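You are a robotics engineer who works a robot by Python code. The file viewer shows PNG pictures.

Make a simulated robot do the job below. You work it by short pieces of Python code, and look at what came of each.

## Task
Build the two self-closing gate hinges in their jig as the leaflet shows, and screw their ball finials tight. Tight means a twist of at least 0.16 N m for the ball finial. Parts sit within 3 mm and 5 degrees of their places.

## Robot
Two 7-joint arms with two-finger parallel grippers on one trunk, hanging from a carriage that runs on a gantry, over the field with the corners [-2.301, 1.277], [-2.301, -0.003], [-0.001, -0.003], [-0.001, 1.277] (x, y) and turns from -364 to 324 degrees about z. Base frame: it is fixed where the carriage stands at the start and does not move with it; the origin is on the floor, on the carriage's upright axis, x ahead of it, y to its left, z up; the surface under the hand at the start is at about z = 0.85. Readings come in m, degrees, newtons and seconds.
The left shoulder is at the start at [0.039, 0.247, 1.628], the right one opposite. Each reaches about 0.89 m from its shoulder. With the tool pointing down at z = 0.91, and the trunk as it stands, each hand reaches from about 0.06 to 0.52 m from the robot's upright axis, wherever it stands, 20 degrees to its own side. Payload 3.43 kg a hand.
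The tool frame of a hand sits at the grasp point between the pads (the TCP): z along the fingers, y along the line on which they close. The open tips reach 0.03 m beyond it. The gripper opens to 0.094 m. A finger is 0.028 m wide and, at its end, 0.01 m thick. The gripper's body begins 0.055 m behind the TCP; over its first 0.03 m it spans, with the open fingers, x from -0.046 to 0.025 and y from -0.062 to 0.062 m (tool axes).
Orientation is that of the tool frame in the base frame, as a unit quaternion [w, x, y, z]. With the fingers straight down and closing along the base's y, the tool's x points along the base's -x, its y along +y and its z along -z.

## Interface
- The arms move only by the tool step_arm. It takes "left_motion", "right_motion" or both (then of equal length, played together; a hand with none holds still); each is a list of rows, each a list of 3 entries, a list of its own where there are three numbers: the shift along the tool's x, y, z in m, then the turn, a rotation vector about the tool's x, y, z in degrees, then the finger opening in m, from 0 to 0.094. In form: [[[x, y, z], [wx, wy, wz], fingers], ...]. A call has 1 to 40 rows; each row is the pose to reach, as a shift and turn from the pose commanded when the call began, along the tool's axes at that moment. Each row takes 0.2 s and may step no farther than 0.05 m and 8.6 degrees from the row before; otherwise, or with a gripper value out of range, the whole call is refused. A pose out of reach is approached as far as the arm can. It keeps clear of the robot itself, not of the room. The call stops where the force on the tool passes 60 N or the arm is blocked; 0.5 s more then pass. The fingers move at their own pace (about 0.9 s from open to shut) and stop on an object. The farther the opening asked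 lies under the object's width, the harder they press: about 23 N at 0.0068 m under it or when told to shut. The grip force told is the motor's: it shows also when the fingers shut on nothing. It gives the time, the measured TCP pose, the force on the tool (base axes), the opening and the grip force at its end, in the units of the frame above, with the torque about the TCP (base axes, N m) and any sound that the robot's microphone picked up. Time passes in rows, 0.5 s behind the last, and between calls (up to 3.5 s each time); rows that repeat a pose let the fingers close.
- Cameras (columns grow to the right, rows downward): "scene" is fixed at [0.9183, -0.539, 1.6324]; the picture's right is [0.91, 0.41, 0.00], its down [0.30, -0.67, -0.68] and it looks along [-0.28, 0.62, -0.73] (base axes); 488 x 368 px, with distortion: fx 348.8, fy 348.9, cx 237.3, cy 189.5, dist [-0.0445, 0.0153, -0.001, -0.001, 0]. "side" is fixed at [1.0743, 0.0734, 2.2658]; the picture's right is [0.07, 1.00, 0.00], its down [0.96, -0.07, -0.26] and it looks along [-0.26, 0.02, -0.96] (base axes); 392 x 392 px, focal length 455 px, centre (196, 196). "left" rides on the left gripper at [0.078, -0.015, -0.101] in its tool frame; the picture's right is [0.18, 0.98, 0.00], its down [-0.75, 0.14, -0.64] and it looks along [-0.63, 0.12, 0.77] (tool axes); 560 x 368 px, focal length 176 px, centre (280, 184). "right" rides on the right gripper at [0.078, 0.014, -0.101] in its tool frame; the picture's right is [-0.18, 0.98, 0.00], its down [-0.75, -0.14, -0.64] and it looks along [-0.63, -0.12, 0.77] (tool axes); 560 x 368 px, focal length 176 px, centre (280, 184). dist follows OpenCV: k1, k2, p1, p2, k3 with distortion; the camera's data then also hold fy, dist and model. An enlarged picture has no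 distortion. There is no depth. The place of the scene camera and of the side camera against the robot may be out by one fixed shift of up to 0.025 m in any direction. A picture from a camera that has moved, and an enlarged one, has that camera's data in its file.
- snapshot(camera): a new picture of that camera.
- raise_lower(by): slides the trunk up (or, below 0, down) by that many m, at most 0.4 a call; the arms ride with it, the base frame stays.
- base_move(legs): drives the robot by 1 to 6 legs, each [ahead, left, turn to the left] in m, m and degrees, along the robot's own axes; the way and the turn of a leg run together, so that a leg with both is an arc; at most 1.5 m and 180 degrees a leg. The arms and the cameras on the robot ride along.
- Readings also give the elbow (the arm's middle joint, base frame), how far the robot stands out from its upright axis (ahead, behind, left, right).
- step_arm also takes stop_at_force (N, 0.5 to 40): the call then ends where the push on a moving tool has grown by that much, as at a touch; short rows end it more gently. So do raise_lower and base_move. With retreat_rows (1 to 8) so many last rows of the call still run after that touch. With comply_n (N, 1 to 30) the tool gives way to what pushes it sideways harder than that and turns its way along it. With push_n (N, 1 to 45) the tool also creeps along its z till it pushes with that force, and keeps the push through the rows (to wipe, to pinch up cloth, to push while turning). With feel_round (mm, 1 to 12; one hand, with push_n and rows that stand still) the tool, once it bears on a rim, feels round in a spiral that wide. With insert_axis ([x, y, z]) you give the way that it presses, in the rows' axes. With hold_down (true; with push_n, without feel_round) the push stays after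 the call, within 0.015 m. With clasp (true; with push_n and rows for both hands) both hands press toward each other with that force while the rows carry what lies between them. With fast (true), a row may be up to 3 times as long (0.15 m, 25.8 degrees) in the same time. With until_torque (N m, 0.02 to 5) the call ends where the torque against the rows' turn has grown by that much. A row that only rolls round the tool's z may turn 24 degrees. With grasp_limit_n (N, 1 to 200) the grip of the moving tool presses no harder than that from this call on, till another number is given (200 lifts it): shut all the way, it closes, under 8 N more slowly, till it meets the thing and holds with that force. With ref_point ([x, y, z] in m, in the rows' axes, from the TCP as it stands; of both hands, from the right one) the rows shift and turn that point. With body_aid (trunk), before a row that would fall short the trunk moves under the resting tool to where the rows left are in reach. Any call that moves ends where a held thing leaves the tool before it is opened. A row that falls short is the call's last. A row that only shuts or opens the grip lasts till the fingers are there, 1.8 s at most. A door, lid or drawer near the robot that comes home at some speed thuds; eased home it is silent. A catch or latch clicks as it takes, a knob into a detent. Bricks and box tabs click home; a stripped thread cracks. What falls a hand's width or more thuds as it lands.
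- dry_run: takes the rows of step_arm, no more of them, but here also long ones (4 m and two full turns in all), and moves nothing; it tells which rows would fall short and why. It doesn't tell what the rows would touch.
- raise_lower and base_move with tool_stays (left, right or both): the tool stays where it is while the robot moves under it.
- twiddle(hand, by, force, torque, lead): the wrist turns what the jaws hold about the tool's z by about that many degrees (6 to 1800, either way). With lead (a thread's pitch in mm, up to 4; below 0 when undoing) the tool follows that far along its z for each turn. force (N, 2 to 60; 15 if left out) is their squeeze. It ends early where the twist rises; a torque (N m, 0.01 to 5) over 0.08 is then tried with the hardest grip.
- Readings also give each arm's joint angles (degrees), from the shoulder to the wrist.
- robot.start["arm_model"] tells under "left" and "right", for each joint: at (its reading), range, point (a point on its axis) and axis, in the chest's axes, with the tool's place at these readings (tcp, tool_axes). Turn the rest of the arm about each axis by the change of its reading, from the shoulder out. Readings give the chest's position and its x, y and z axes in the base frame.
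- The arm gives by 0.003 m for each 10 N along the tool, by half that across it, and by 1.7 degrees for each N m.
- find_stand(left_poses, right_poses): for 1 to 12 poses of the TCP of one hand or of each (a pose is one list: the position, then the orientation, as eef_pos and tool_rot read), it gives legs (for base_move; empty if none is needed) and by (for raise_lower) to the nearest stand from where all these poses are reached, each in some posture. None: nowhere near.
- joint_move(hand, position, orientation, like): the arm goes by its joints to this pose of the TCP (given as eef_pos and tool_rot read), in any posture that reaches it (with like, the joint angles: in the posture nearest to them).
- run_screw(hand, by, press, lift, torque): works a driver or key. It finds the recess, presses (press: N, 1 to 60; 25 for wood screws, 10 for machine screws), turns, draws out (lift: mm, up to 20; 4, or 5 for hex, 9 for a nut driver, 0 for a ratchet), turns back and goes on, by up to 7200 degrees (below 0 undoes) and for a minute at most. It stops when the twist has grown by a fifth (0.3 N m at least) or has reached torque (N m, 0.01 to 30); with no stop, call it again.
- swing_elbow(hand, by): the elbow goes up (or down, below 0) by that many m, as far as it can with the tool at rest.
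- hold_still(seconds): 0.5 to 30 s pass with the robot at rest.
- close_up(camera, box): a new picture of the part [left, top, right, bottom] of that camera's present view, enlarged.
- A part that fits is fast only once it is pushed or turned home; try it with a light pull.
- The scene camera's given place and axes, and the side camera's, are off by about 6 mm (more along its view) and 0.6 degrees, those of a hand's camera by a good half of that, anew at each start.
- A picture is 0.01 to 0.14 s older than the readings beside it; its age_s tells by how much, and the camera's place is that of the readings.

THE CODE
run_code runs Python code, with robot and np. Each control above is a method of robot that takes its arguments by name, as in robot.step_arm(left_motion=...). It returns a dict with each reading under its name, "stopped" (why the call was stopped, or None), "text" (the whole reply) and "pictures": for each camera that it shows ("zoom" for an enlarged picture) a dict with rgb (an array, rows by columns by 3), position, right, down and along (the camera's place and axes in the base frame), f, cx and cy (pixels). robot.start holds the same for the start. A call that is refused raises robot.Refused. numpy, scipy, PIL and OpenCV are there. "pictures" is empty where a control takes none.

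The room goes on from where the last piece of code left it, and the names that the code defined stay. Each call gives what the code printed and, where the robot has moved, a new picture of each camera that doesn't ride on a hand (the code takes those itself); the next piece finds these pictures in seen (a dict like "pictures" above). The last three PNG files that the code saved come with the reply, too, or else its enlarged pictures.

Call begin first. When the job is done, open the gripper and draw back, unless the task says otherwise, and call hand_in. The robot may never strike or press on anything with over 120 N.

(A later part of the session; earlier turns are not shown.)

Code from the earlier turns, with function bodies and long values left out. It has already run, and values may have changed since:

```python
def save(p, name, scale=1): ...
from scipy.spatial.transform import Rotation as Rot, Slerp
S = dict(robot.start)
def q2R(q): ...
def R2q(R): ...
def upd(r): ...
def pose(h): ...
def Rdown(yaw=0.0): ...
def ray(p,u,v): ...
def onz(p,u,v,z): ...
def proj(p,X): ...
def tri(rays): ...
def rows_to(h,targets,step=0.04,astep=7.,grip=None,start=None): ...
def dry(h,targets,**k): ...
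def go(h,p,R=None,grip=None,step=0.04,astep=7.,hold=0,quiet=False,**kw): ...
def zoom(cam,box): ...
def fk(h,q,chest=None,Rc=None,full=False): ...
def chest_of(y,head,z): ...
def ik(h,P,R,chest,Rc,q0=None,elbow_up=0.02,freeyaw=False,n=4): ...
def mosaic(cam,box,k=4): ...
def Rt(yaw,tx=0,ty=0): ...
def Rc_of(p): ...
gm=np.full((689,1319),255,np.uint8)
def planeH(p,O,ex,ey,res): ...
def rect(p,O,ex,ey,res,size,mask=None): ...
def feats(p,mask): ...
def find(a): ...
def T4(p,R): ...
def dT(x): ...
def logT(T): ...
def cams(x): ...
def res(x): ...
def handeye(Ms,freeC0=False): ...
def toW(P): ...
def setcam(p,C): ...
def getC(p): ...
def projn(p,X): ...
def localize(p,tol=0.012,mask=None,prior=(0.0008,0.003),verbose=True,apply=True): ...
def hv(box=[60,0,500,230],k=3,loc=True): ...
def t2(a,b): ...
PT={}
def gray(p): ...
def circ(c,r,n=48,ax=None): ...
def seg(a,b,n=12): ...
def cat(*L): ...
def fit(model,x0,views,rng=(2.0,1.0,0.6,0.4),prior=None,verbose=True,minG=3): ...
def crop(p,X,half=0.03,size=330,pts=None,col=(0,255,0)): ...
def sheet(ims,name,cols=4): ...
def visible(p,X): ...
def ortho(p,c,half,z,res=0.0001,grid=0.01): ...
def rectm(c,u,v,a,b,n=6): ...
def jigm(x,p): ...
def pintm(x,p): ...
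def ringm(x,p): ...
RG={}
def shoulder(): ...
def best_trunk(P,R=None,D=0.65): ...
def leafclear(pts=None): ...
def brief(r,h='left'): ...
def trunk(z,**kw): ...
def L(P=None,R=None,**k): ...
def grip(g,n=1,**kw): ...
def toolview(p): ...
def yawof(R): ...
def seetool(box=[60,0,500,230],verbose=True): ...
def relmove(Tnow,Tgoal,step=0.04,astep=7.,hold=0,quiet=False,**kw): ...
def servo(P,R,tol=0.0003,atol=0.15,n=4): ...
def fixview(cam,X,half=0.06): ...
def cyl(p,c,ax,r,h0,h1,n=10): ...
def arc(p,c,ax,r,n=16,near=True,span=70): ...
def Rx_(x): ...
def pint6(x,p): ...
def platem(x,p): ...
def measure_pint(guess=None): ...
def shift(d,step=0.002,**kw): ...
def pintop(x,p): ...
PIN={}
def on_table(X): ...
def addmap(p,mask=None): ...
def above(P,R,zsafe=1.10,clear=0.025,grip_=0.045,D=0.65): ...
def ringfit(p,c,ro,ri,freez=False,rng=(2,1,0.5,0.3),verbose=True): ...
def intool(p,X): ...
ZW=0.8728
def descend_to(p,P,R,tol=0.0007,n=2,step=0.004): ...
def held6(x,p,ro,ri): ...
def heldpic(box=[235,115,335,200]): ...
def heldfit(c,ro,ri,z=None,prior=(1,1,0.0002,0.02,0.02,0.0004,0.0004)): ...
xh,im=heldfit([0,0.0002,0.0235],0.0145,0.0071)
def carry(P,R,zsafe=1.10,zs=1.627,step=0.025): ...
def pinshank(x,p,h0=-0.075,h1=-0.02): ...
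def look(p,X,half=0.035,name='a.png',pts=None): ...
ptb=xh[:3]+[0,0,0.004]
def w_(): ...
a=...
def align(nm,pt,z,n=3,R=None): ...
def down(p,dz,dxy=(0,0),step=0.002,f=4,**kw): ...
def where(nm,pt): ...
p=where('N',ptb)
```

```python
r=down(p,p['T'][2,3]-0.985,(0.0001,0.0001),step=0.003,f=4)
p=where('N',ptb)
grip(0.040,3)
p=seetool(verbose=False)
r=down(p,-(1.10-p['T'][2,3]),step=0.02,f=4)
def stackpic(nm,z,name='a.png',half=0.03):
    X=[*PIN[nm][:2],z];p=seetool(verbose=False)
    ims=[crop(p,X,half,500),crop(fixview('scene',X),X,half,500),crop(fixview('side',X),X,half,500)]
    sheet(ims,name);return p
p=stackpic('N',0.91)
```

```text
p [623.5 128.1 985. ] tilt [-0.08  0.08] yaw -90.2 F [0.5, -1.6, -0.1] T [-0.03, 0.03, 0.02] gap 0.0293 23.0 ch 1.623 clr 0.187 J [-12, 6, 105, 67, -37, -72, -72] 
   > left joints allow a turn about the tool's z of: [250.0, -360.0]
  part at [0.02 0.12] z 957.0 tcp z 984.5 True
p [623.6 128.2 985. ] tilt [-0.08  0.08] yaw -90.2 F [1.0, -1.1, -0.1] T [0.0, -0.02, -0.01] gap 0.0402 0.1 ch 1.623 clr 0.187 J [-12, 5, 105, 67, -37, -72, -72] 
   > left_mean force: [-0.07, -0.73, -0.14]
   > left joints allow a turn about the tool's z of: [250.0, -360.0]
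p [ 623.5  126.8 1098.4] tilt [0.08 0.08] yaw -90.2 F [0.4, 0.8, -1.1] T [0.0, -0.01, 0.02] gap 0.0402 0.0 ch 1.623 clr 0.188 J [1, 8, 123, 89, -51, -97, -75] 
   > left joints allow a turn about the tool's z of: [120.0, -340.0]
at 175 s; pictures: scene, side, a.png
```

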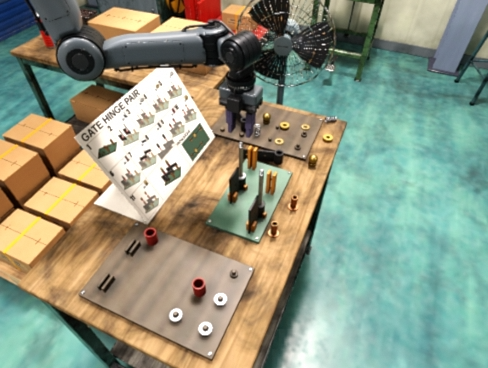

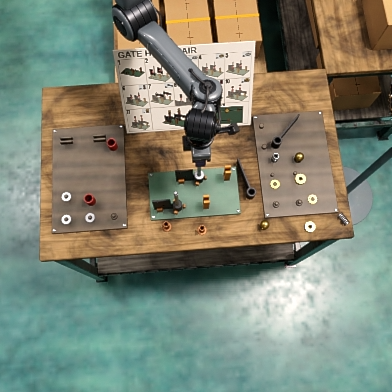

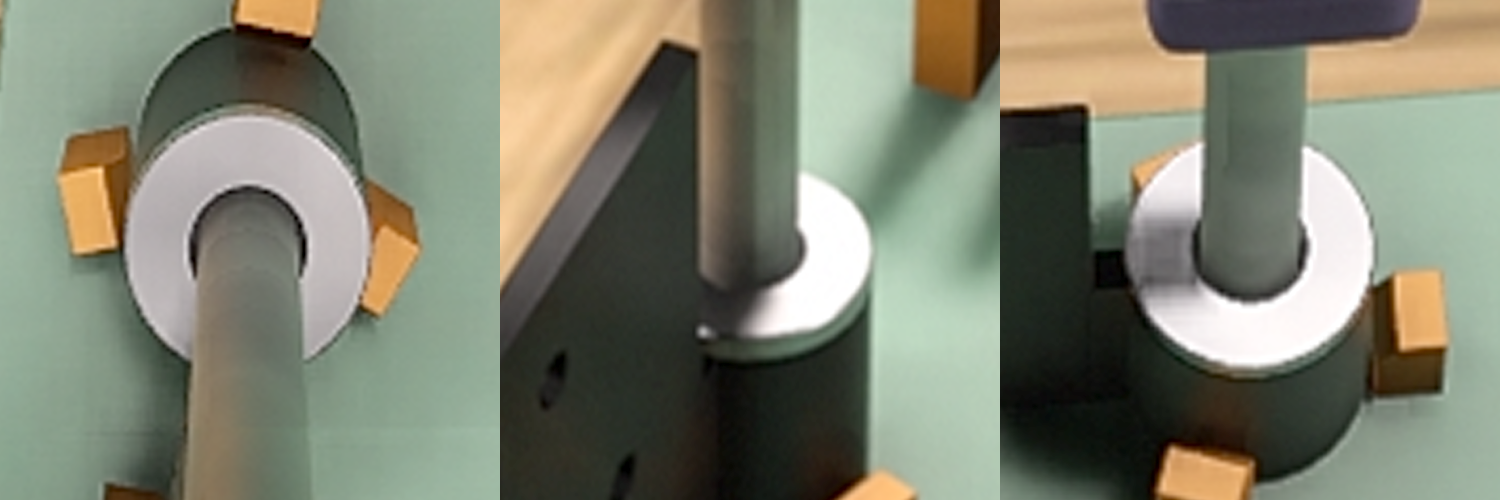

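```python
def pick_ring(nm,ztop,depth,ro,ri,yaw=-90,open_=0.045,clear=0.025,lift=0.03,D=0.65,hro=None,hri=None,tol=0.0009):
    c=np.array([*RG[nm][:2],ztop]);R=Rt(yaw);zt=ztop+0.03-depth
    above([c[0],c[1],zt],R,grip_=open_,clear=clear,D=D)
    p=seetool();x=ringfit(p,c,ro,ri);assert np.linalg.norm(x[:2]-c[:2])<0.003 and p.get('loc')
    p=descend_to(p,[x[0],x[1],zt],R,tol=tol)
    grip(0.0,2)
    p=seetool(verbose=False);x=ringfit(p,[x[0],x[1],ztop],ro,ri);h=intool(p,x);print('in tool',h*1000)
    ims=[crop(p,x[:3],0.03,600,ringm(x,p)[0])]
    shift([0,0,lift],step=0.003,hold=1)
    xh,im=heldfit(h,hro or ro,hri or ri);sheet(ims+[im],'b.png')
    return xh
def repin(nm,p=None):
    if p is None: p=seetool(verbose=False)
    x=fit(pintop,PIN[nm],[p],rng=(1.2,0.7,0.4,0.3),prior=[1,1,1e-6],verbose=False)
    print('  pin',nm,'moved',((x-PIN[nm])*1000).round(2),p.get('loc'))
    if np.linalg.norm(x-PIN[nm])<0.0025 and p.get('loc'): PIN[nm]=x
    return crop(p,x,0.03,600,pintop(x,p)[0])
def to_pin(nm,ptb,yaw=-90,gap=0.0035,zlook=0.052):
    R=Rt(yaw);zs=1.627 if nm=='N' else 1.60
    P=np.array([*PIN[nm][:2],1.0344+zlook])-R@ptb
    carry(P,R,zsafe=max(1.10,P[2]),zs=zs)
    im=repin(nm);sheet([im],'c.png')
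    P=np.array([*PIN[nm][:2],1.0344+gap])-R@ptb
    L(P,R,step=0.01,hold=1,quiet=True)
    return align(nm,ptb,1.0344+gap)
xh=pick_ring('w2',ZW,0.0065,0.0149,0.0068,hro=0.0146,hri=0.0072)
ptb=xh[:3]+[0,0,0.004]
p=to_pin('F',ptb)
look(p,PIN['F'],pts=pintop(PIN['F'],p)[0])
```

```text
trunk 1.473 h 0.522
p [ 731.8 -225.2  953.5] tilt [ 0.16 -0.32] yaw -89.7 F [0.3, 0.0, 0.4] T [-0.01, 0.01, -0.03] gap 0.0451 0.0 ch 1.474 clr 0.144 J [9, 23, 68, 65, -29, -89, -42] 
p [ 726.6 -230.2  921.5] tilt [-0.16  0.32] yaw -90.2 F [-0.8, -1.2, 0.0] T [0.01, -0.01, -0.03] gap 0.0451 0.1 ch 1.474 clr 0.150 J [8, 24, 64, 58, -27, -84, -42] 
   > left joints allow a turn about the tool's z of: [230.0, -360.0]
loc: n 34 / 35 med 0.138 d mm [-0.45 -0.3   0.07] deg [-0.02  0.11  0.06]
  tool(pic) [ 726.03 -230.52  921.57] tilt [-0.27  0.3 ] yaw -90.10
fit [ 728.32 -229.22  872.8    14.9     6.8 ] med 0.06 n 67
p [ 729.6 -228.2  896.3] tilt [-0.   -0.16] yaw -90.2 F [-0.3, 0.4, 0.0] T [0.02, 0.02, 0.0] gap 0.0451 0.0 ch 1.474 clr 0.162 J [8, 26, 62, 52, -25, -78, -43] 
   > left joints allow a turn about the tool's z of: [270.0, -360.0]
  err [-0.9   0.2   0.88] tilt [-0.05 -0.15] True
  err [0.04 0.79 0.86] tilt [-0.12 -0.16] True
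p [ 729.4 -229.6  896.1] tilt [-0.   -0.16] yaw -90.2 F [-0.2, 0.0, 0.7] T [-0.01, 0.0, 0.02] gap 0.0291 23.0 ch 1.474 clr 0.161 J [8, 26, 62, 52, -25, -78, -43] 
   > left_mean force: [-0.1, 0.18, 0.28]
   > left joints allow a turn about the tool's z of: [240.0, -360.0]
fit [ 728.26 -229.13  872.8    14.9     6.8 ] med 0.079 n 65
in tool [ 0.7292  0.0921 22.6614]
p [ 728.3 -227.6  925.6] tilt [-0.   -0.16] yaw -90.2 F [0.2, -0.3, -1.0] T [-0.03, -0.03, -0.01] gap 0.0291 23.1 ch 1.474 clr 0.150 J [8, 24, 65, 59, -28, -84, -42] 
   > left joints allow a turn about the tool's z of: [230.0, -360.0]
held [ 0.35  0.33 22.66] tilt [-0.2  0. ] r [14.67  7.2 ]
p [ 728.9 -230.  1112.5] tilt [-0.   -0.16] yaw -90.2 F [0.4, 0.0, -0.5] T [0.02, -0.01, -0.01] gap 0.0291 22.9 ch 1.599 clr 0.230 J [11, 22, 70, 71, -31, -96, -43] 
p [ 713.6   50.8 1113.7] tilt [-0.24  0.24] yaw -89.7 F [0.2, -0.6, -0.3] T [0.02, -0.03, 0.0] gap 0.0291 23.2 ch 1.599 clr 0.202 J [1, 18, 108, 81, -43, -100, -68] 
   > left joints allow a turn about the tool's z of: [130.0, -330.0]
  pin F moved [-0.09  0.07 -0.  ] True
  align err [-1.7  -0.23 -0.16] [-0.03  0.23  0.  ] True
  align err [-1.1   0.81 -0.02] [-0.    0.22  0.  ] True
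  align err [0.36 0.2  0.11] [ 0.24 -0.19  0.  ] True
  align err [0.31 0.23 0.02] [ 0.2  -0.22  0.  ] True
at 198 s; pictures: scene, side, b.png, c.png, a.png
```

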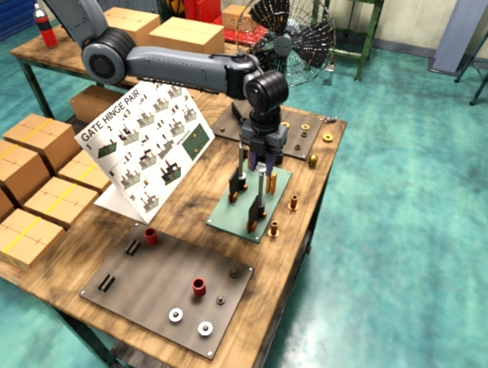

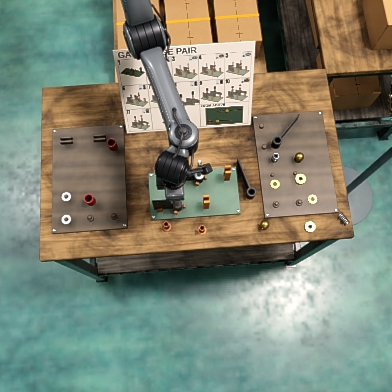

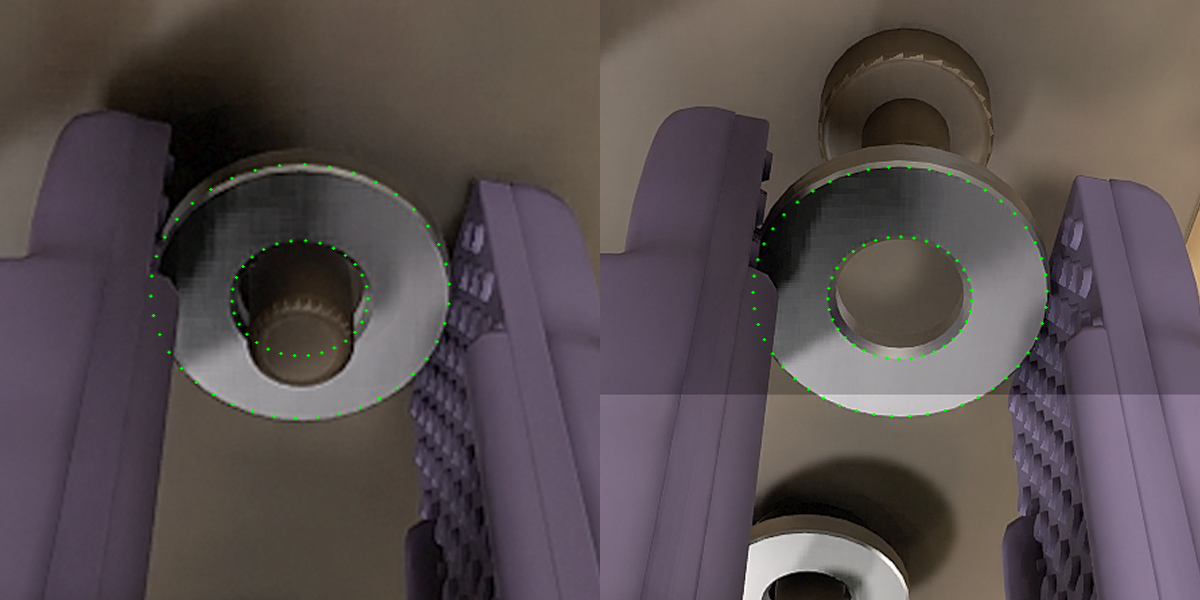

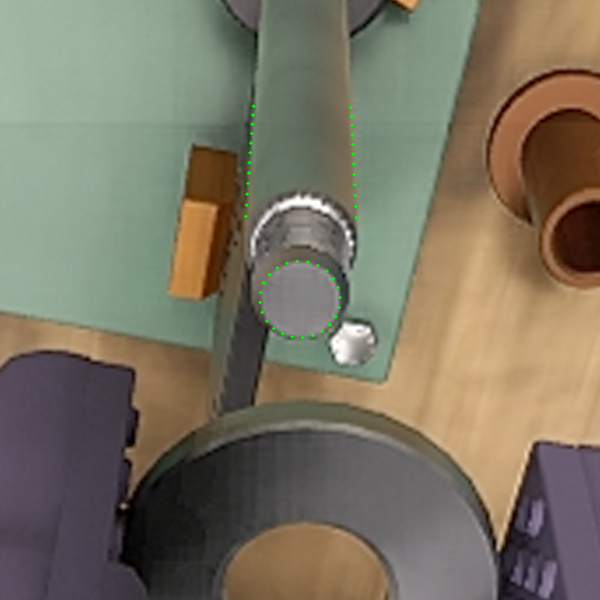

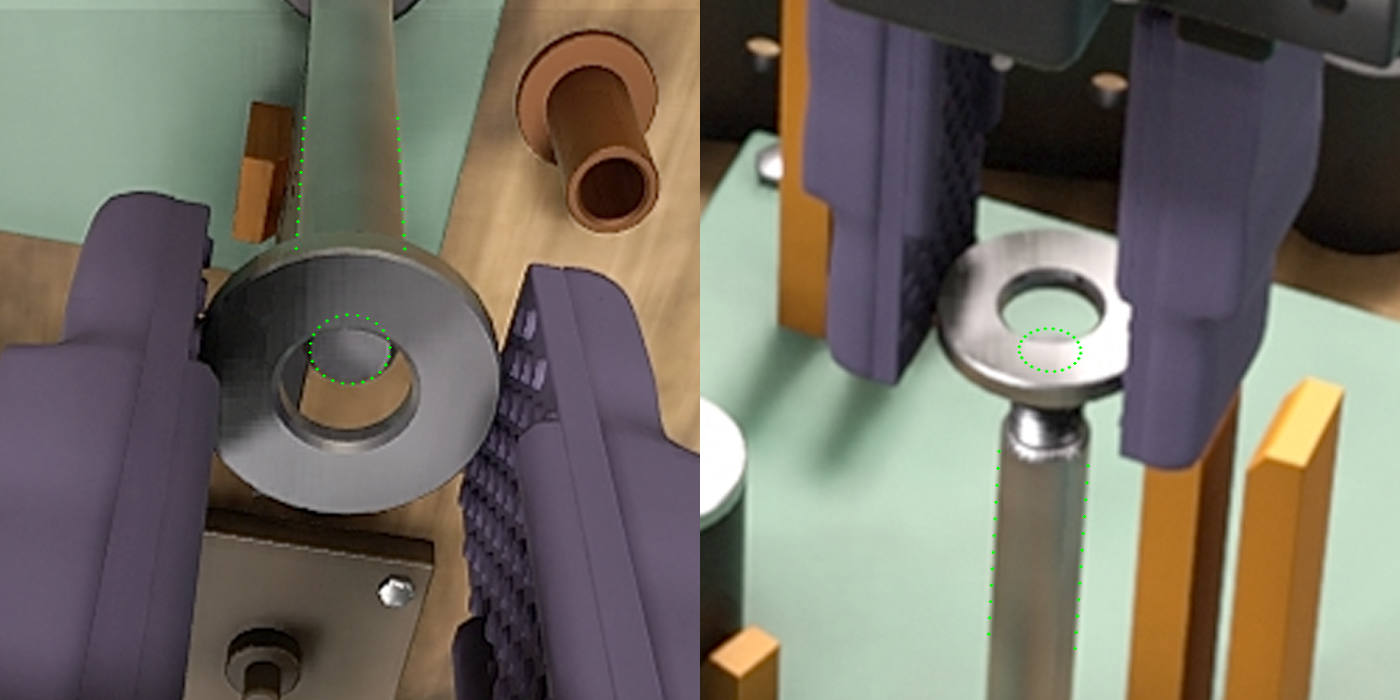

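```python
def thread(nm,p,ptb,ztcp=0.985,first=0.026,open_=0.040,zs=0.91,f=3):
    r=down(p,first,p['e'][:2]*0.3,step=0.001,f=f)
    p=where(nm,ptb)
    if r['stopped']: look(p,p['w']);print('NOT THROUGH');return False
    if p['T'][2,3]-ztcp>0.001:
        r=down(p,p['T'][2,3]-ztcp,(PIN[nm][:2]-p['w'][:2])*0.4,step=0.003,f=f+1)
        p=where(nm,ptb)
        if r['stopped']: look(p,p['w']);print('STOPPED LOW');return False
    letgo(nm,open_,zs);return True
def letgo(nm,open_,zs,zup=1.10):
    grip(open_,3)
    p=seetool(verbose=False)
    r=down(p,-(zup-p['T'][2,3]),step=0.02,f=4)
    stackpic(nm,zs)
thread('F',p,ptb)
```

```text
p [ 714.2   51.  1037.6] tilt [-0.24 -0.24] yaw -90.2 F [0.6, -0.6, 0.1] T [0.01, -0.04, -0.02] gap 0.0291 22.9 ch 1.599 clr 0.200 J [-6, 17, 101, 68, -38, -85, -65] 
   > left joints allow a turn about the tool's z of: [210.0, -360.0]
  part at [ 0.04 -0.22] z 1011.2 tcp z 1037.9 True
p [714.1  52.6 984.3] tilt [-0.24 -0.24] yaw -90.2 F [0.6, -0.6, 0.8] T [0.02, -0.03, 0.0] gap 0.0291 23.1 ch 1.599 clr 0.213 J [-10, 19, 95, 56, -33, -74, -66] 
   > left joints allow a turn about the tool's z of: [250.0, -360.0]
  part at [ 0.2  -0.02] z 958.5 tcp z 985.1 True
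p [712.6  52.7 984.4] tilt [-0.24 -0.24] yaw -90.2 F [0.0, -1.1, 0.0] T [-0.03, -0.03, 0.02] gap 0.04 0.0 ch 1.599 clr 0.212 J [-10, 19, 95, 56, -33, -74, -66] 
   > left_mean force: [0.21, -0.6, 0.38]
   > left joints allow a turn about the tool's z of: [250.0, -360.0]
p [ 713.7   50.4 1100.2] tilt [-0.24 -0.24] yaw -90.2 F [0.8, -0.3, 0.5] T [0.03, 0.0, 0.02] gap 0.04 0.0 ch 1.599 clr 0.201 J [0, 17, 108, 79, -44, -98, -66] 
   > left joints allow a turn about the tool's z of: [140.0, -340.0]
at 214 s; pictures: scene, side, a.png
```

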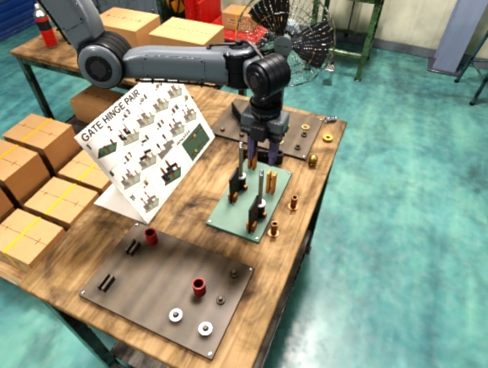

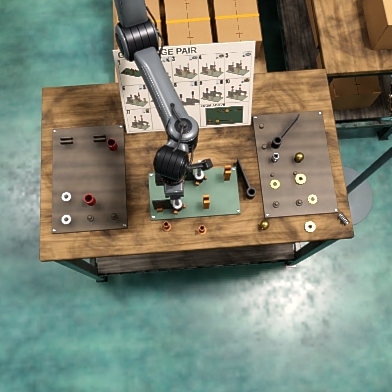

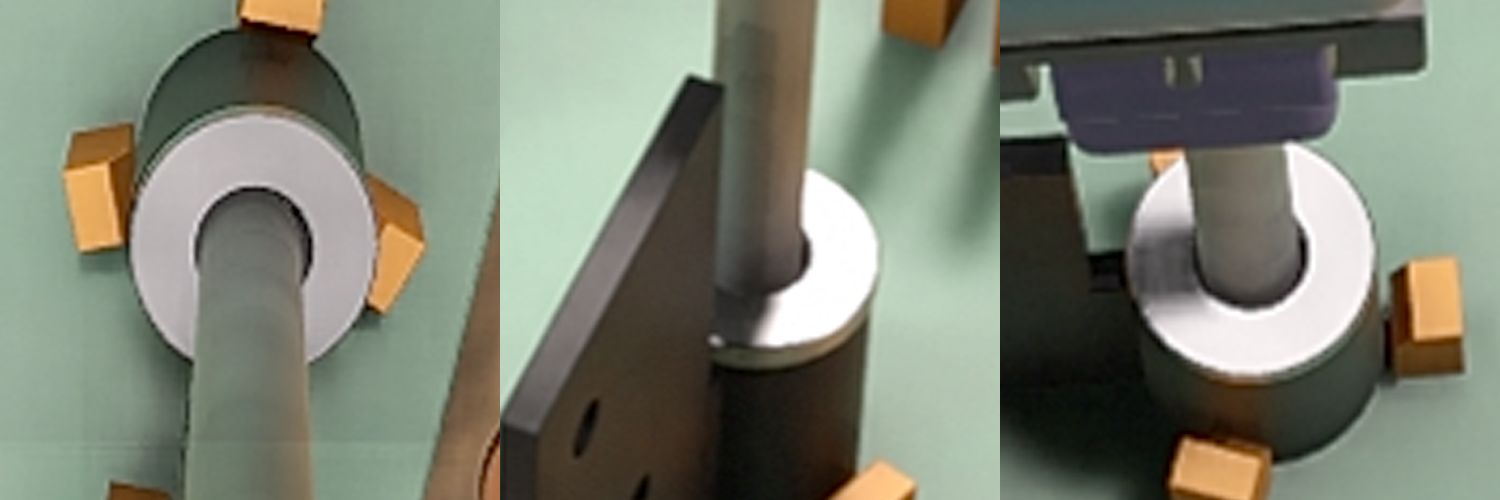

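```python
def drive(y,head,x=-0.003):
    x0,y0,h0=S['robot x, y, heading'];d=np.array([x-x0,y-y0]);c,s=np.cos(np.radians(h0)),np.sin(np.radians(h0))
    legs=[]
    if np.linalg.norm(d)>0.01: legs.append([float(c*d[0]+s*d[1]),float(-s*d[0]+c*d[1]),0.])
    if abs(head-h0)>3: legs.append([0.,0.,float(head-h0)])
    r=upd(robot.base_move(legs=legs));brief(r);print(S['robot x, y, heading'],'right',S['right_eef_pos'],S['right_elbow'])
trunk(1.63)
L([0.66,-0.06,1.12],Rt(-100))
drive(0.22,-72)
p=robot.snapshot(camera='right')['pictures']['right'];save(p,'b.png',2);RP=p
p=seetool();save(p,'a.png')
```

```text
p [ 712.6   50.9 1127.7] tilt [-0.24 -0.24] yaw -90.2 F [-0.8, 0.3, -0.3] T [-0.02, -0.02, 0.0] gap 0.04 0.2 ch 1.628 clr 0.227 J [0, 17, 108, 79, -42, -98, -68] 
p [ 660.9  -62.  1118.9] tilt [0.28 0.38] yaw -99.8 F [0.2, 0.9, 0.4] T [-0.02, -0.01, 0.02] gap 0.04 0.1 ch 1.628 clr 0.193 J [5, 6, 95, 91, -44, -99, -63] 
   > left joints allow a turn about the tool's z of: [130.0, -320.0]
p [ 652.8  335.8 1116.6] tilt [0.23 0.26] yaw -84.1 F [0.0, -0.4, 0.0] T [0.01, -0.02, -0.02] gap 0.04 0.0 ch 1.628 clr 0.194 J [5, 6, 95, 91, -44, -99, -64] 
[-0.0025, 0.2175, -71.7] right [-0.0973, -0.2858, 1.1394] [-0.2095, 0.059, 1.2901]
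loc: n 443 / 481 med 0.156 d mm [0.77 0.62 1.48] deg [-0.06  0.1  -0.01]
  tool(pic) [ 653.37  336.31 1118.12] tilt [0.13 0.19] yaw -84.10
at 219 s; pictures: scene, side, b.png, a.png
```

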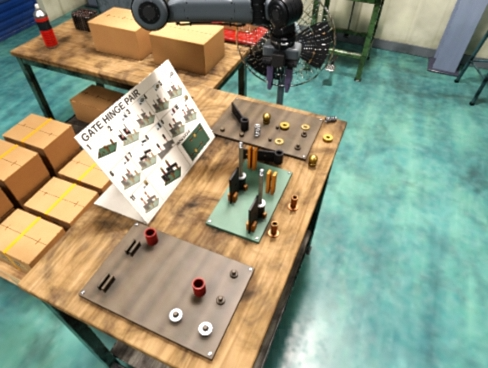

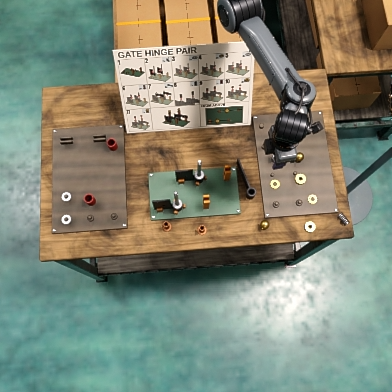

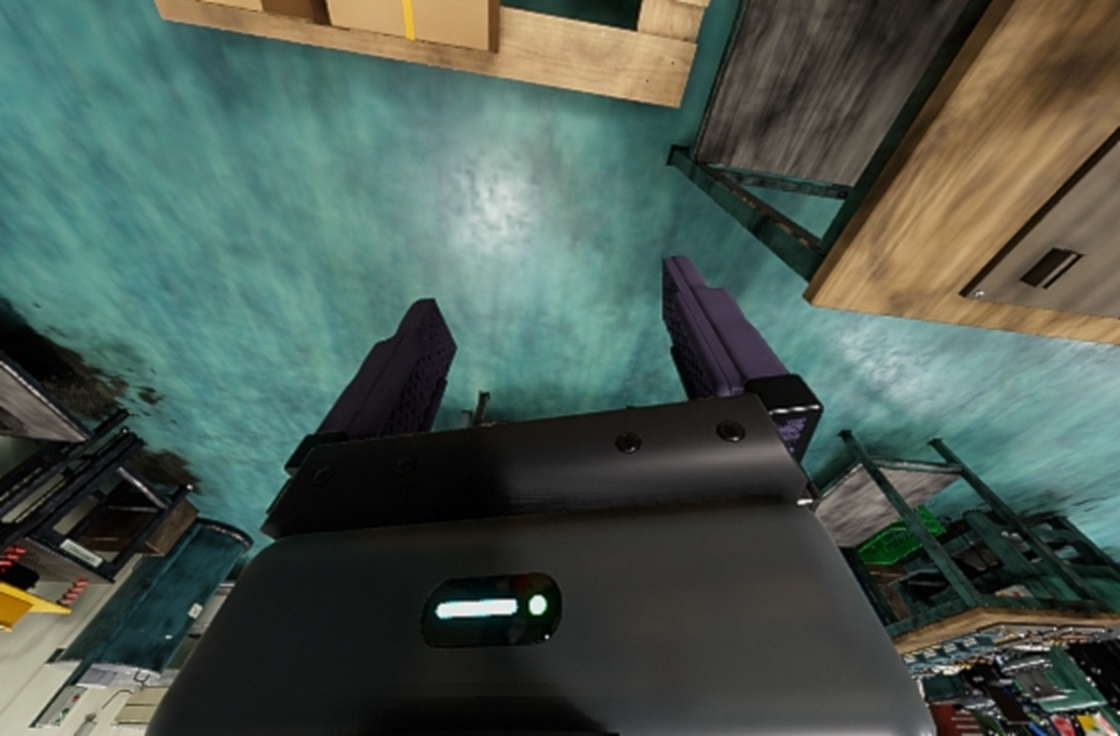

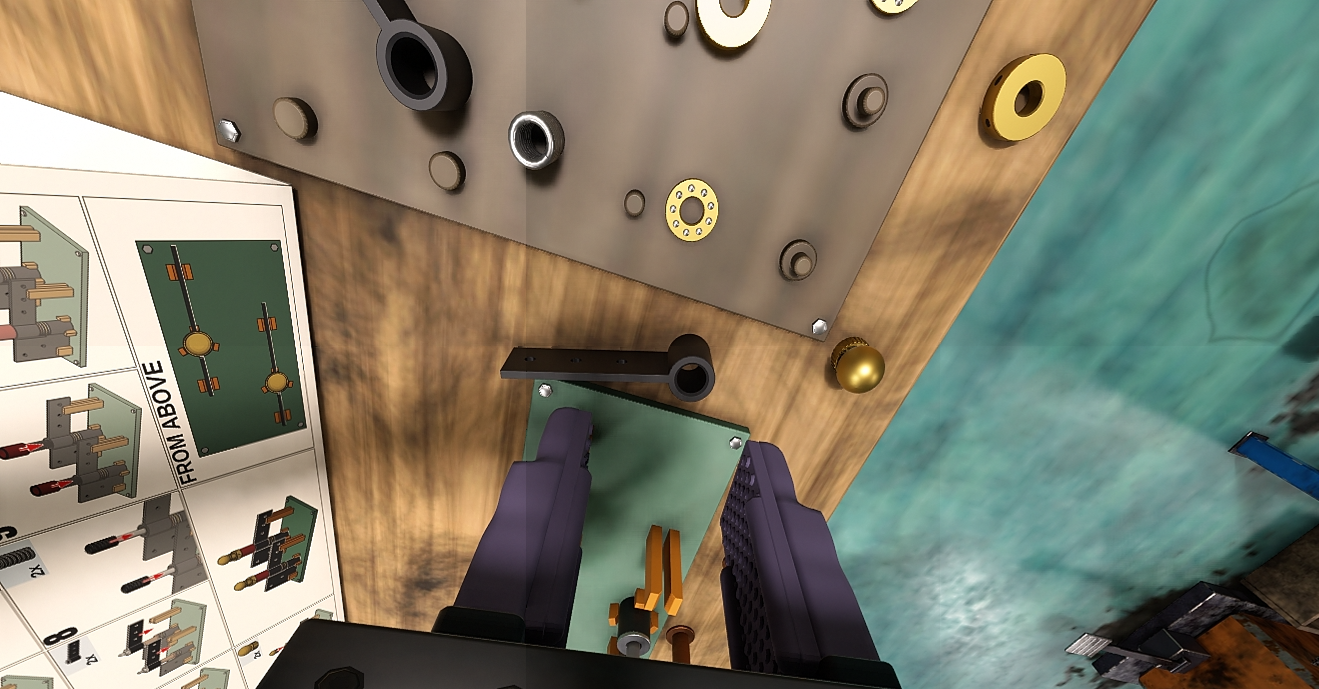

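```python
LV=[p];print(addmap(p,gm))
for P,R in [([0.68,0.46,1.10],Rt(-90)),([0.70,0.45,1.10],Rt(-150)),([0.66,0.42,1.10],Rt(0)),([0.74,0.46,1.10],Rt(20)),([0.66,0.42,1.10],Rt(80))]:
    d=dry('left',[(P,R)])
    if 'every row' not in d: print('skip',P,d);continue
    L(P,R,grip=0.094,hold=1);p=seetool();LV.append(p);print(addmap(p,gm))
ims=[]
for nm,ro,ri in [('strap1',.015,.011),('strap2',.015,.011),('cage1',.0148,.0068),('cage2',.0148,.0068),('col1',.017,.0065),('col2',.017,.0065)]:
    vv=[p for p in LV if visible(p,PT[nm])]
    print(nm,len(vv),end=' ')
    RG[nm]=fit(ringm,RG[nm],vv,rng=(1.0,0.6,0.4))
    ims+=[crop(p,RG[nm][:3],0.03,300,ringm(RG[nm],p)[0]) for p in (vv[0],vv[-1])]
sheet(ims,'b.png',4);save(LV[2],'a.png');save(LV[-2],'c.png')
```

```text
498
p [ 678.9  461.6 1102.8] tilt [-0.08 -0.08] yaw -90.2 F [0.3, 0.0, -1.0] T [-0.02, 0.02, 0.0] gap 0.0942 0.0 ch 1.628 clr 0.228 J [-4, 18, 106, 72, -47, -92, -76] 
   > left joints allow a turn about the tool's z of: [180.0, -360.0]
loc: n 146 / 175 med 0.174 d mm [ 0.82  0.82 -0.89] deg [-0.06  0.01  0.09]
  tool(pic) [ 679.81  462.34 1101.99] tilt [-0.09 -0.14] yaw -90.08
297
p [ 701.5  448.1 1097.5] tilt [-0.03  0.11] yaw -150.0 F [0.6, 0.1, 0.1] T [-0.02, -0.01, 0.0] gap 0.0942 0.1 ch 1.628 clr 0.272 J [-12, 26, 99, 59, -70, -82, -106] 
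   > left joints allow a turn about the tool's z of: [130.0, -360.0]
loc: n 422 / 448 med 0.163 d mm [0.36 1.22 1.34] deg [ 0.02 -0.08  0.05]
  tool(pic) [ 702.04  449.3  1098.74] tilt [0.05 0.13] yaw -149.94
828
p [ 660.3  420.6 1101.5] tilt [ 0.34 -0.11] yaw -0.1 F [-1.0, -0.7, 0.4] T [-0.03, 0.01, 0.02] gap 0.0942 0.0 ch 1.628 clr 0.197 J [0, 9, 95, 85, -7, -94, -17] 
   > left joints allow a turn about the tool's z of: [220.0, -260.0]
loc: n 181 / 205 med 0.212 d mm [ 0.88 -0.14 -0.83] deg [-0.02  0.04 -0.  ]
  tool(pic) [ 661.1   420.42 1100.6 ] tilt [ 0.3  -0.14] yaw -0.11
359
p [ 737.9  458.6 1101.2] tilt [-0.32 -0.17] yaw 20.0 F [0.0, -0.3, -0.6] T [-0.02, -0.01, 0.04] gap 0.0942 0.1 ch 1.628 clr 0.262 J [-2, 26, 94, 62, 3, -88, -5] 
   > left joints allow a turn about the tool's z of: [310.0, -280.0]
loc: n 108 / 118 med 0.218 d mm [ 1.65  0.03 -0.54] deg [0.05 0.09 0.13]
  tool(pic) [ 739.3   458.85 1100.58] tilt [-0.41 -0.13] yaw 20.16
225
p [ 661.6  420.8 1099.6] tilt [0.28 0.38] yaw 80.5 F [0.1, 0.8, -0.2] T [0.01, -0.01, -0.02] gap 0.0942 0.0 ch 1.628 clr 0.203 J [-1, 11, 86, 82, 36, -93, 31] 
   > left joints allow a turn about the tool's z of: [300.0, -190.0]
loc: n 42 / 45 med 0.171 d mm [ 0.58  0.15 -1.6 ] deg [-0.09 -0.03  0.09]
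  tool(pic) [ 662.11  420.79 1097.87] tilt [0.31 0.29] yaw 80.60
135
strap1 3 fit [688.35 289.75 890.77  14.84  10.95] med 0.088 n 195
strap2 4 fit [523.57 392.31 902.8   14.93  10.88] med 0.152 n 274
cage1 5 fit [661.53 372.52 865.57  14.73   6.96] med 0.116 n 350
cage2 5 fit [721.54 487.53 865.55  14.74   6.98] med 0.109 n 350
col1 5 fit [652.41 456.36 874.14  16.75   6.94] med 0.092 n 350
col2 6 fit [810.27 467.11 862.39  16.69   6.84] med 0.142 n 420
at 231 s; pictures: scene, side, b.png, a.png, c.png
```

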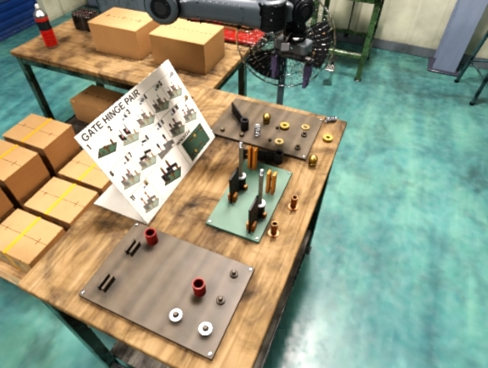

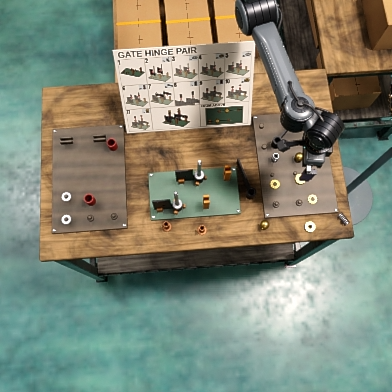

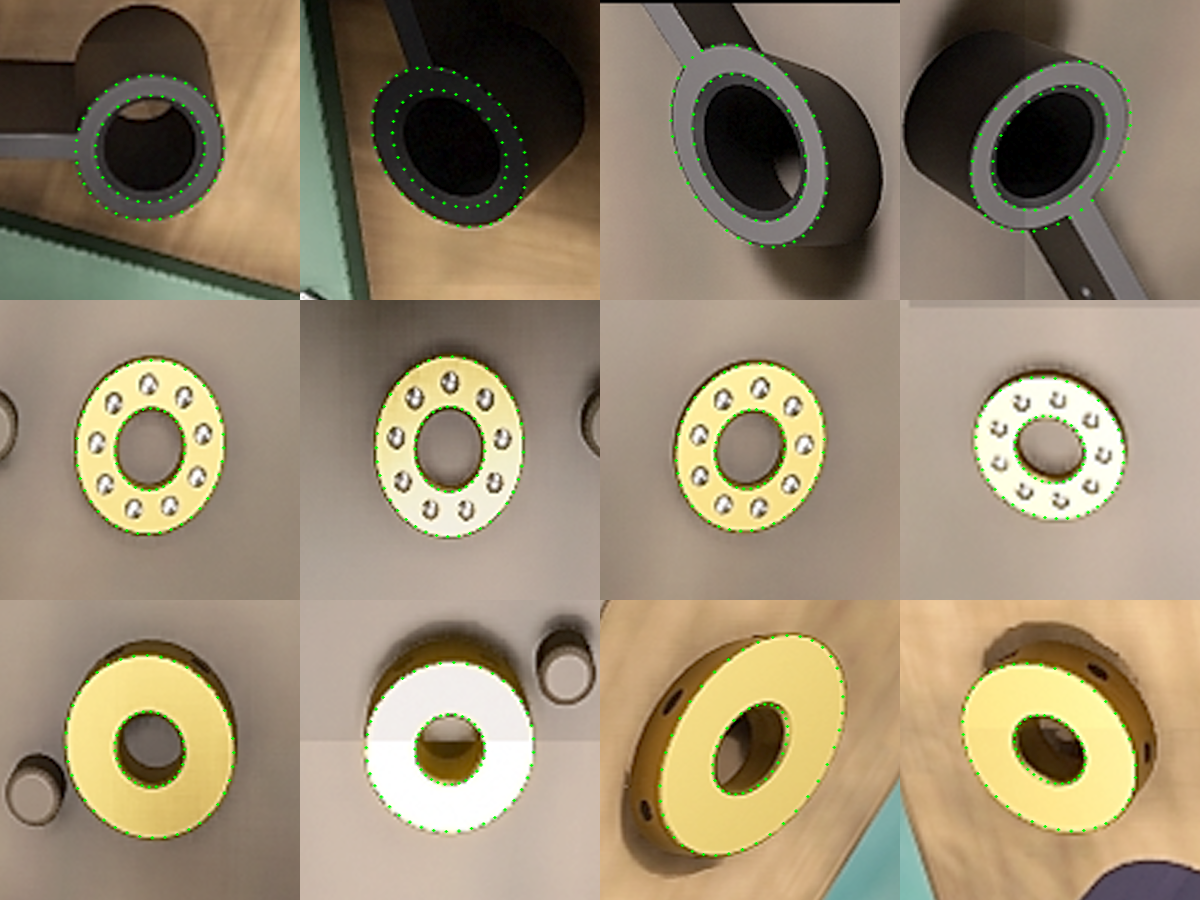

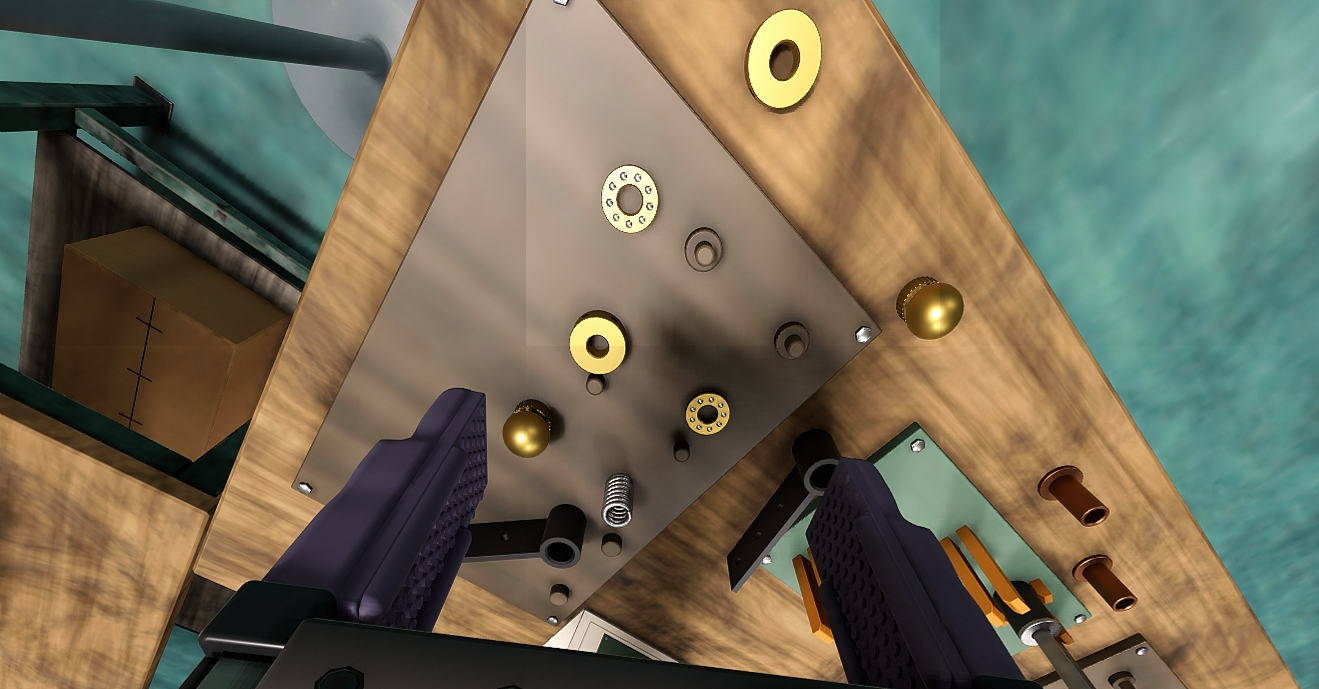

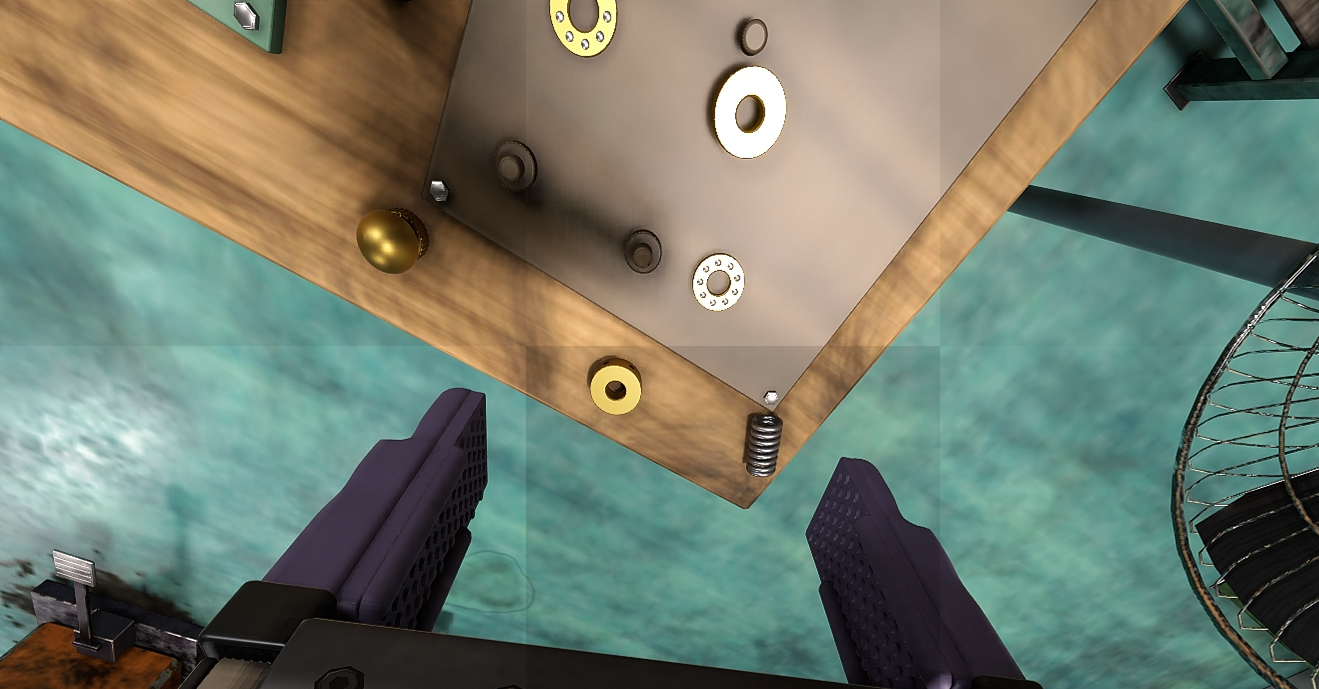

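```python
ZC=0.86555
L([0.66,0.40,1.10],Rt(0),quiet=True)
xh=pick_ring('cage1',ZC,0.0036,0.0147,0.0070,yaw=0,tol=0.0007)
```

```text
trunk 1.568 h 0.432
p [ 660.2  372.9 1040.1] tilt [0.   0.23] yaw -0.2 F [-0.5, -0.7, 0.5] T [0.01, -0.01, -0.01] gap 0.0451 0.1 ch 1.571 clr 0.136 J [0, 6, 87, 87, 2, -94, -17] 
p [662.7 372.9 916.6] tilt [0.12 0.23] yaw -0.2 F [0.0, -0.1, 0.2] T [-0.02, 0.02, 0.0] gap 0.0451 0.1 ch 1.571 clr 0.150 J [1, 11, 87, 62, 2, -73, -17] 
   > left joints allow a turn about the tool's z of: [320.0, -290.0]
loc: n 55 / 65 med 0.211 d mm [ 0.64 -1.22 -0.75] deg [0.   0.01 0.01]
  tool(pic) [663.31 371.7  915.83] tilt [0.1  0.23] yaw -0.22
fit [661.56 372.81 865.55  14.7    7.  ] med 0.113 n 69
p [659.6 373.6 893.3] tilt [-0.23 -0.34] yaw 0.3 F [0.6, 0.5, 0.0] T [0.0, 0.0, -0.01] gap 0.0451 0.0 ch 1.571 clr 0.158 J [1, 13, 88, 54, 1, -68, -17] 
   > left joints allow a turn about the tool's z of: [360.0, -280.0]
  err [ 2.09 -1.1  -0.92] tilt [-0.34 -0.29] True
  err [-1.68 -0.03  0.34] tilt [-0.22 -0.3 ] True
  err [ 0.34 -0.3   0.38] tilt [-0.15 -0.44] True
p [660.5 372.4 891.2] tilt [-0.23 -0.34] yaw 0.3 F [-0.4, 0.3, -0.2] T [0.01, 0.01, 0.01] gap 0.0271 23.1 ch 1.571 clr 0.159 J [1, 14, 88, 54, 1, -68, -17] 
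   > left_mean force: [0.16, -0.18, 0.09]
   > left joints allow a turn about the tool's z of: [360.0, -280.0]
fit [661.8  372.63 865.55  14.7    7.  ] med 0.09 n 62
in tool [-1.0836  0.158  26.2646]
p [660.7 373.4 922.4] tilt [-0.23 -0.34] yaw 0.3 F [-0.8, 0.1, -0.3] T [-0.01, -0.04, 0.01] gap 0.0271 22.9 ch 1.571 clr 0.148 J [1, 11, 88, 63, 1, -74, -17] 
   > left joints allow a turn about the tool's z of: [320.0, -290.0]
held [-0.95  0.35 26.26] tilt [-0.2  0. ] r [14.72  7.27]
at 245 s; pictures: scene, side, b.png
```

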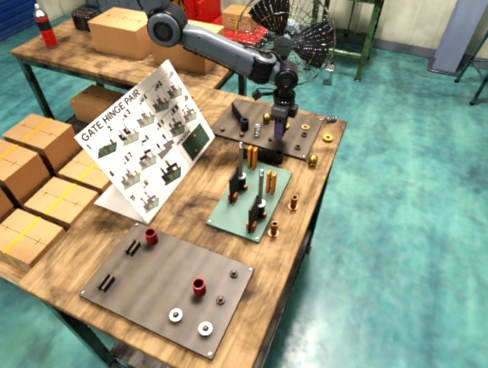

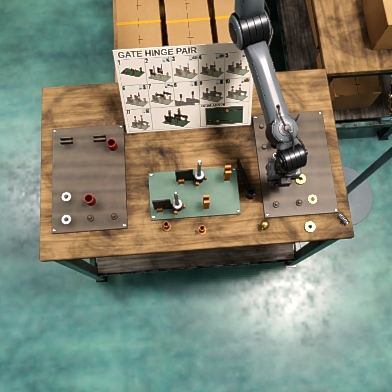

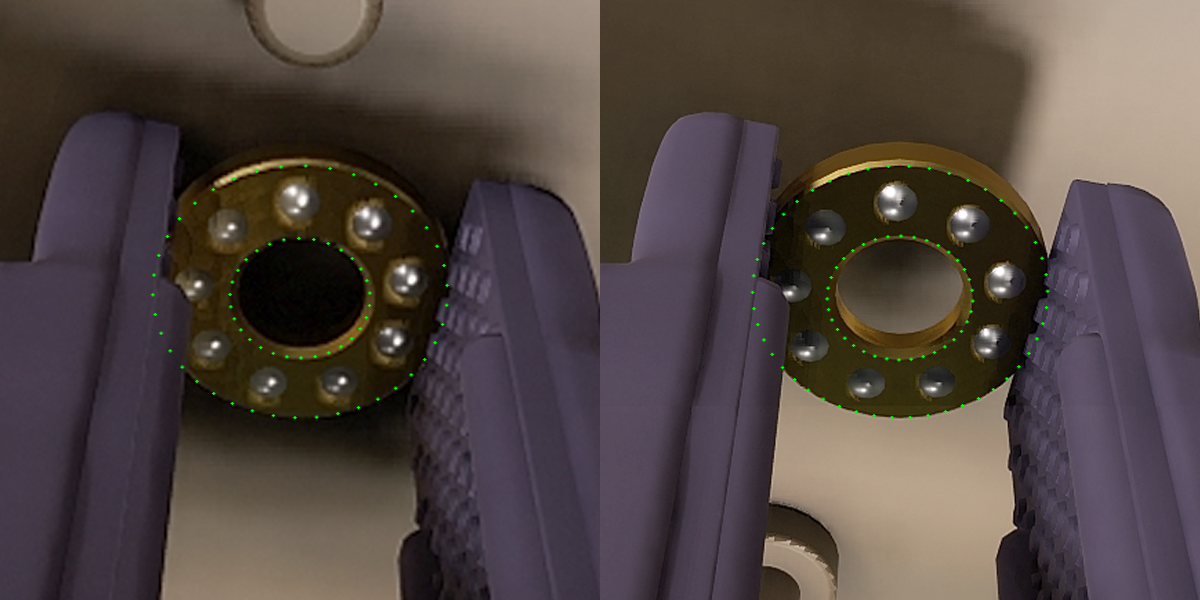

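```python
ptb=xh[:3]+[0,0,0.0045]
p=to_pin('N',ptb)
xh2,im=heldfit(xh,0.0147,0.0072);sheet([im],'b.png')
if np.linalg.norm(xh2[:3]-xh[:3])<0.0004 and np.abs(xh2[3:5]).max()<0.04 and np.linalg.norm(p['e'][:2])<0.001:
    thread('N',p,ptb,zs=0.914)
else: look(p,PIN['N'])
```

```text
p [ 659.1  373.4 1118.1] tilt [-0.23 -0.34] yaw 0.2 F [0.5, 0.5, 0.8] T [-0.01, 0.0, 0.02] gap 0.0271 22.9 ch 1.624 clr 0.188 J [0, 6, 87, 91, 3, -98, -18] 
p [ 624.8  127.6 1117.4] tilt [0. 0.] yaw -90.0 F [-0.6, -0.5, -0.8] T [-0.02, -0.02, -0.02] gap 0.0271 22.8 ch 1.624 clr 0.182 J [4, 0, 61, 96, -27, -99, -53] 
   > left joints allow a turn about the tool's z of: [150.0, -300.0]
  pin N moved [-0.26 -0.   -0.  ] True
  align err [ 1.59 -0.76  0.94] [ 0.2  -0.03  0.  ] True
  align err [-0.81  0.62 -0.49] [ 0.25  0.03 -0.  ] True
  align err [-0.44 -0.33 -0.34] [ 0.25  0.   -0.  ] True
  align err [-0.98  0.21 -0.25] [-0.39  0.25  0.  ] True
held [-0.94  0.33 26.26] tilt [-0.5  0. ] r [14.73  7.22]
at 255 s; pictures: scene, side, c.png, b.png, a.png
```

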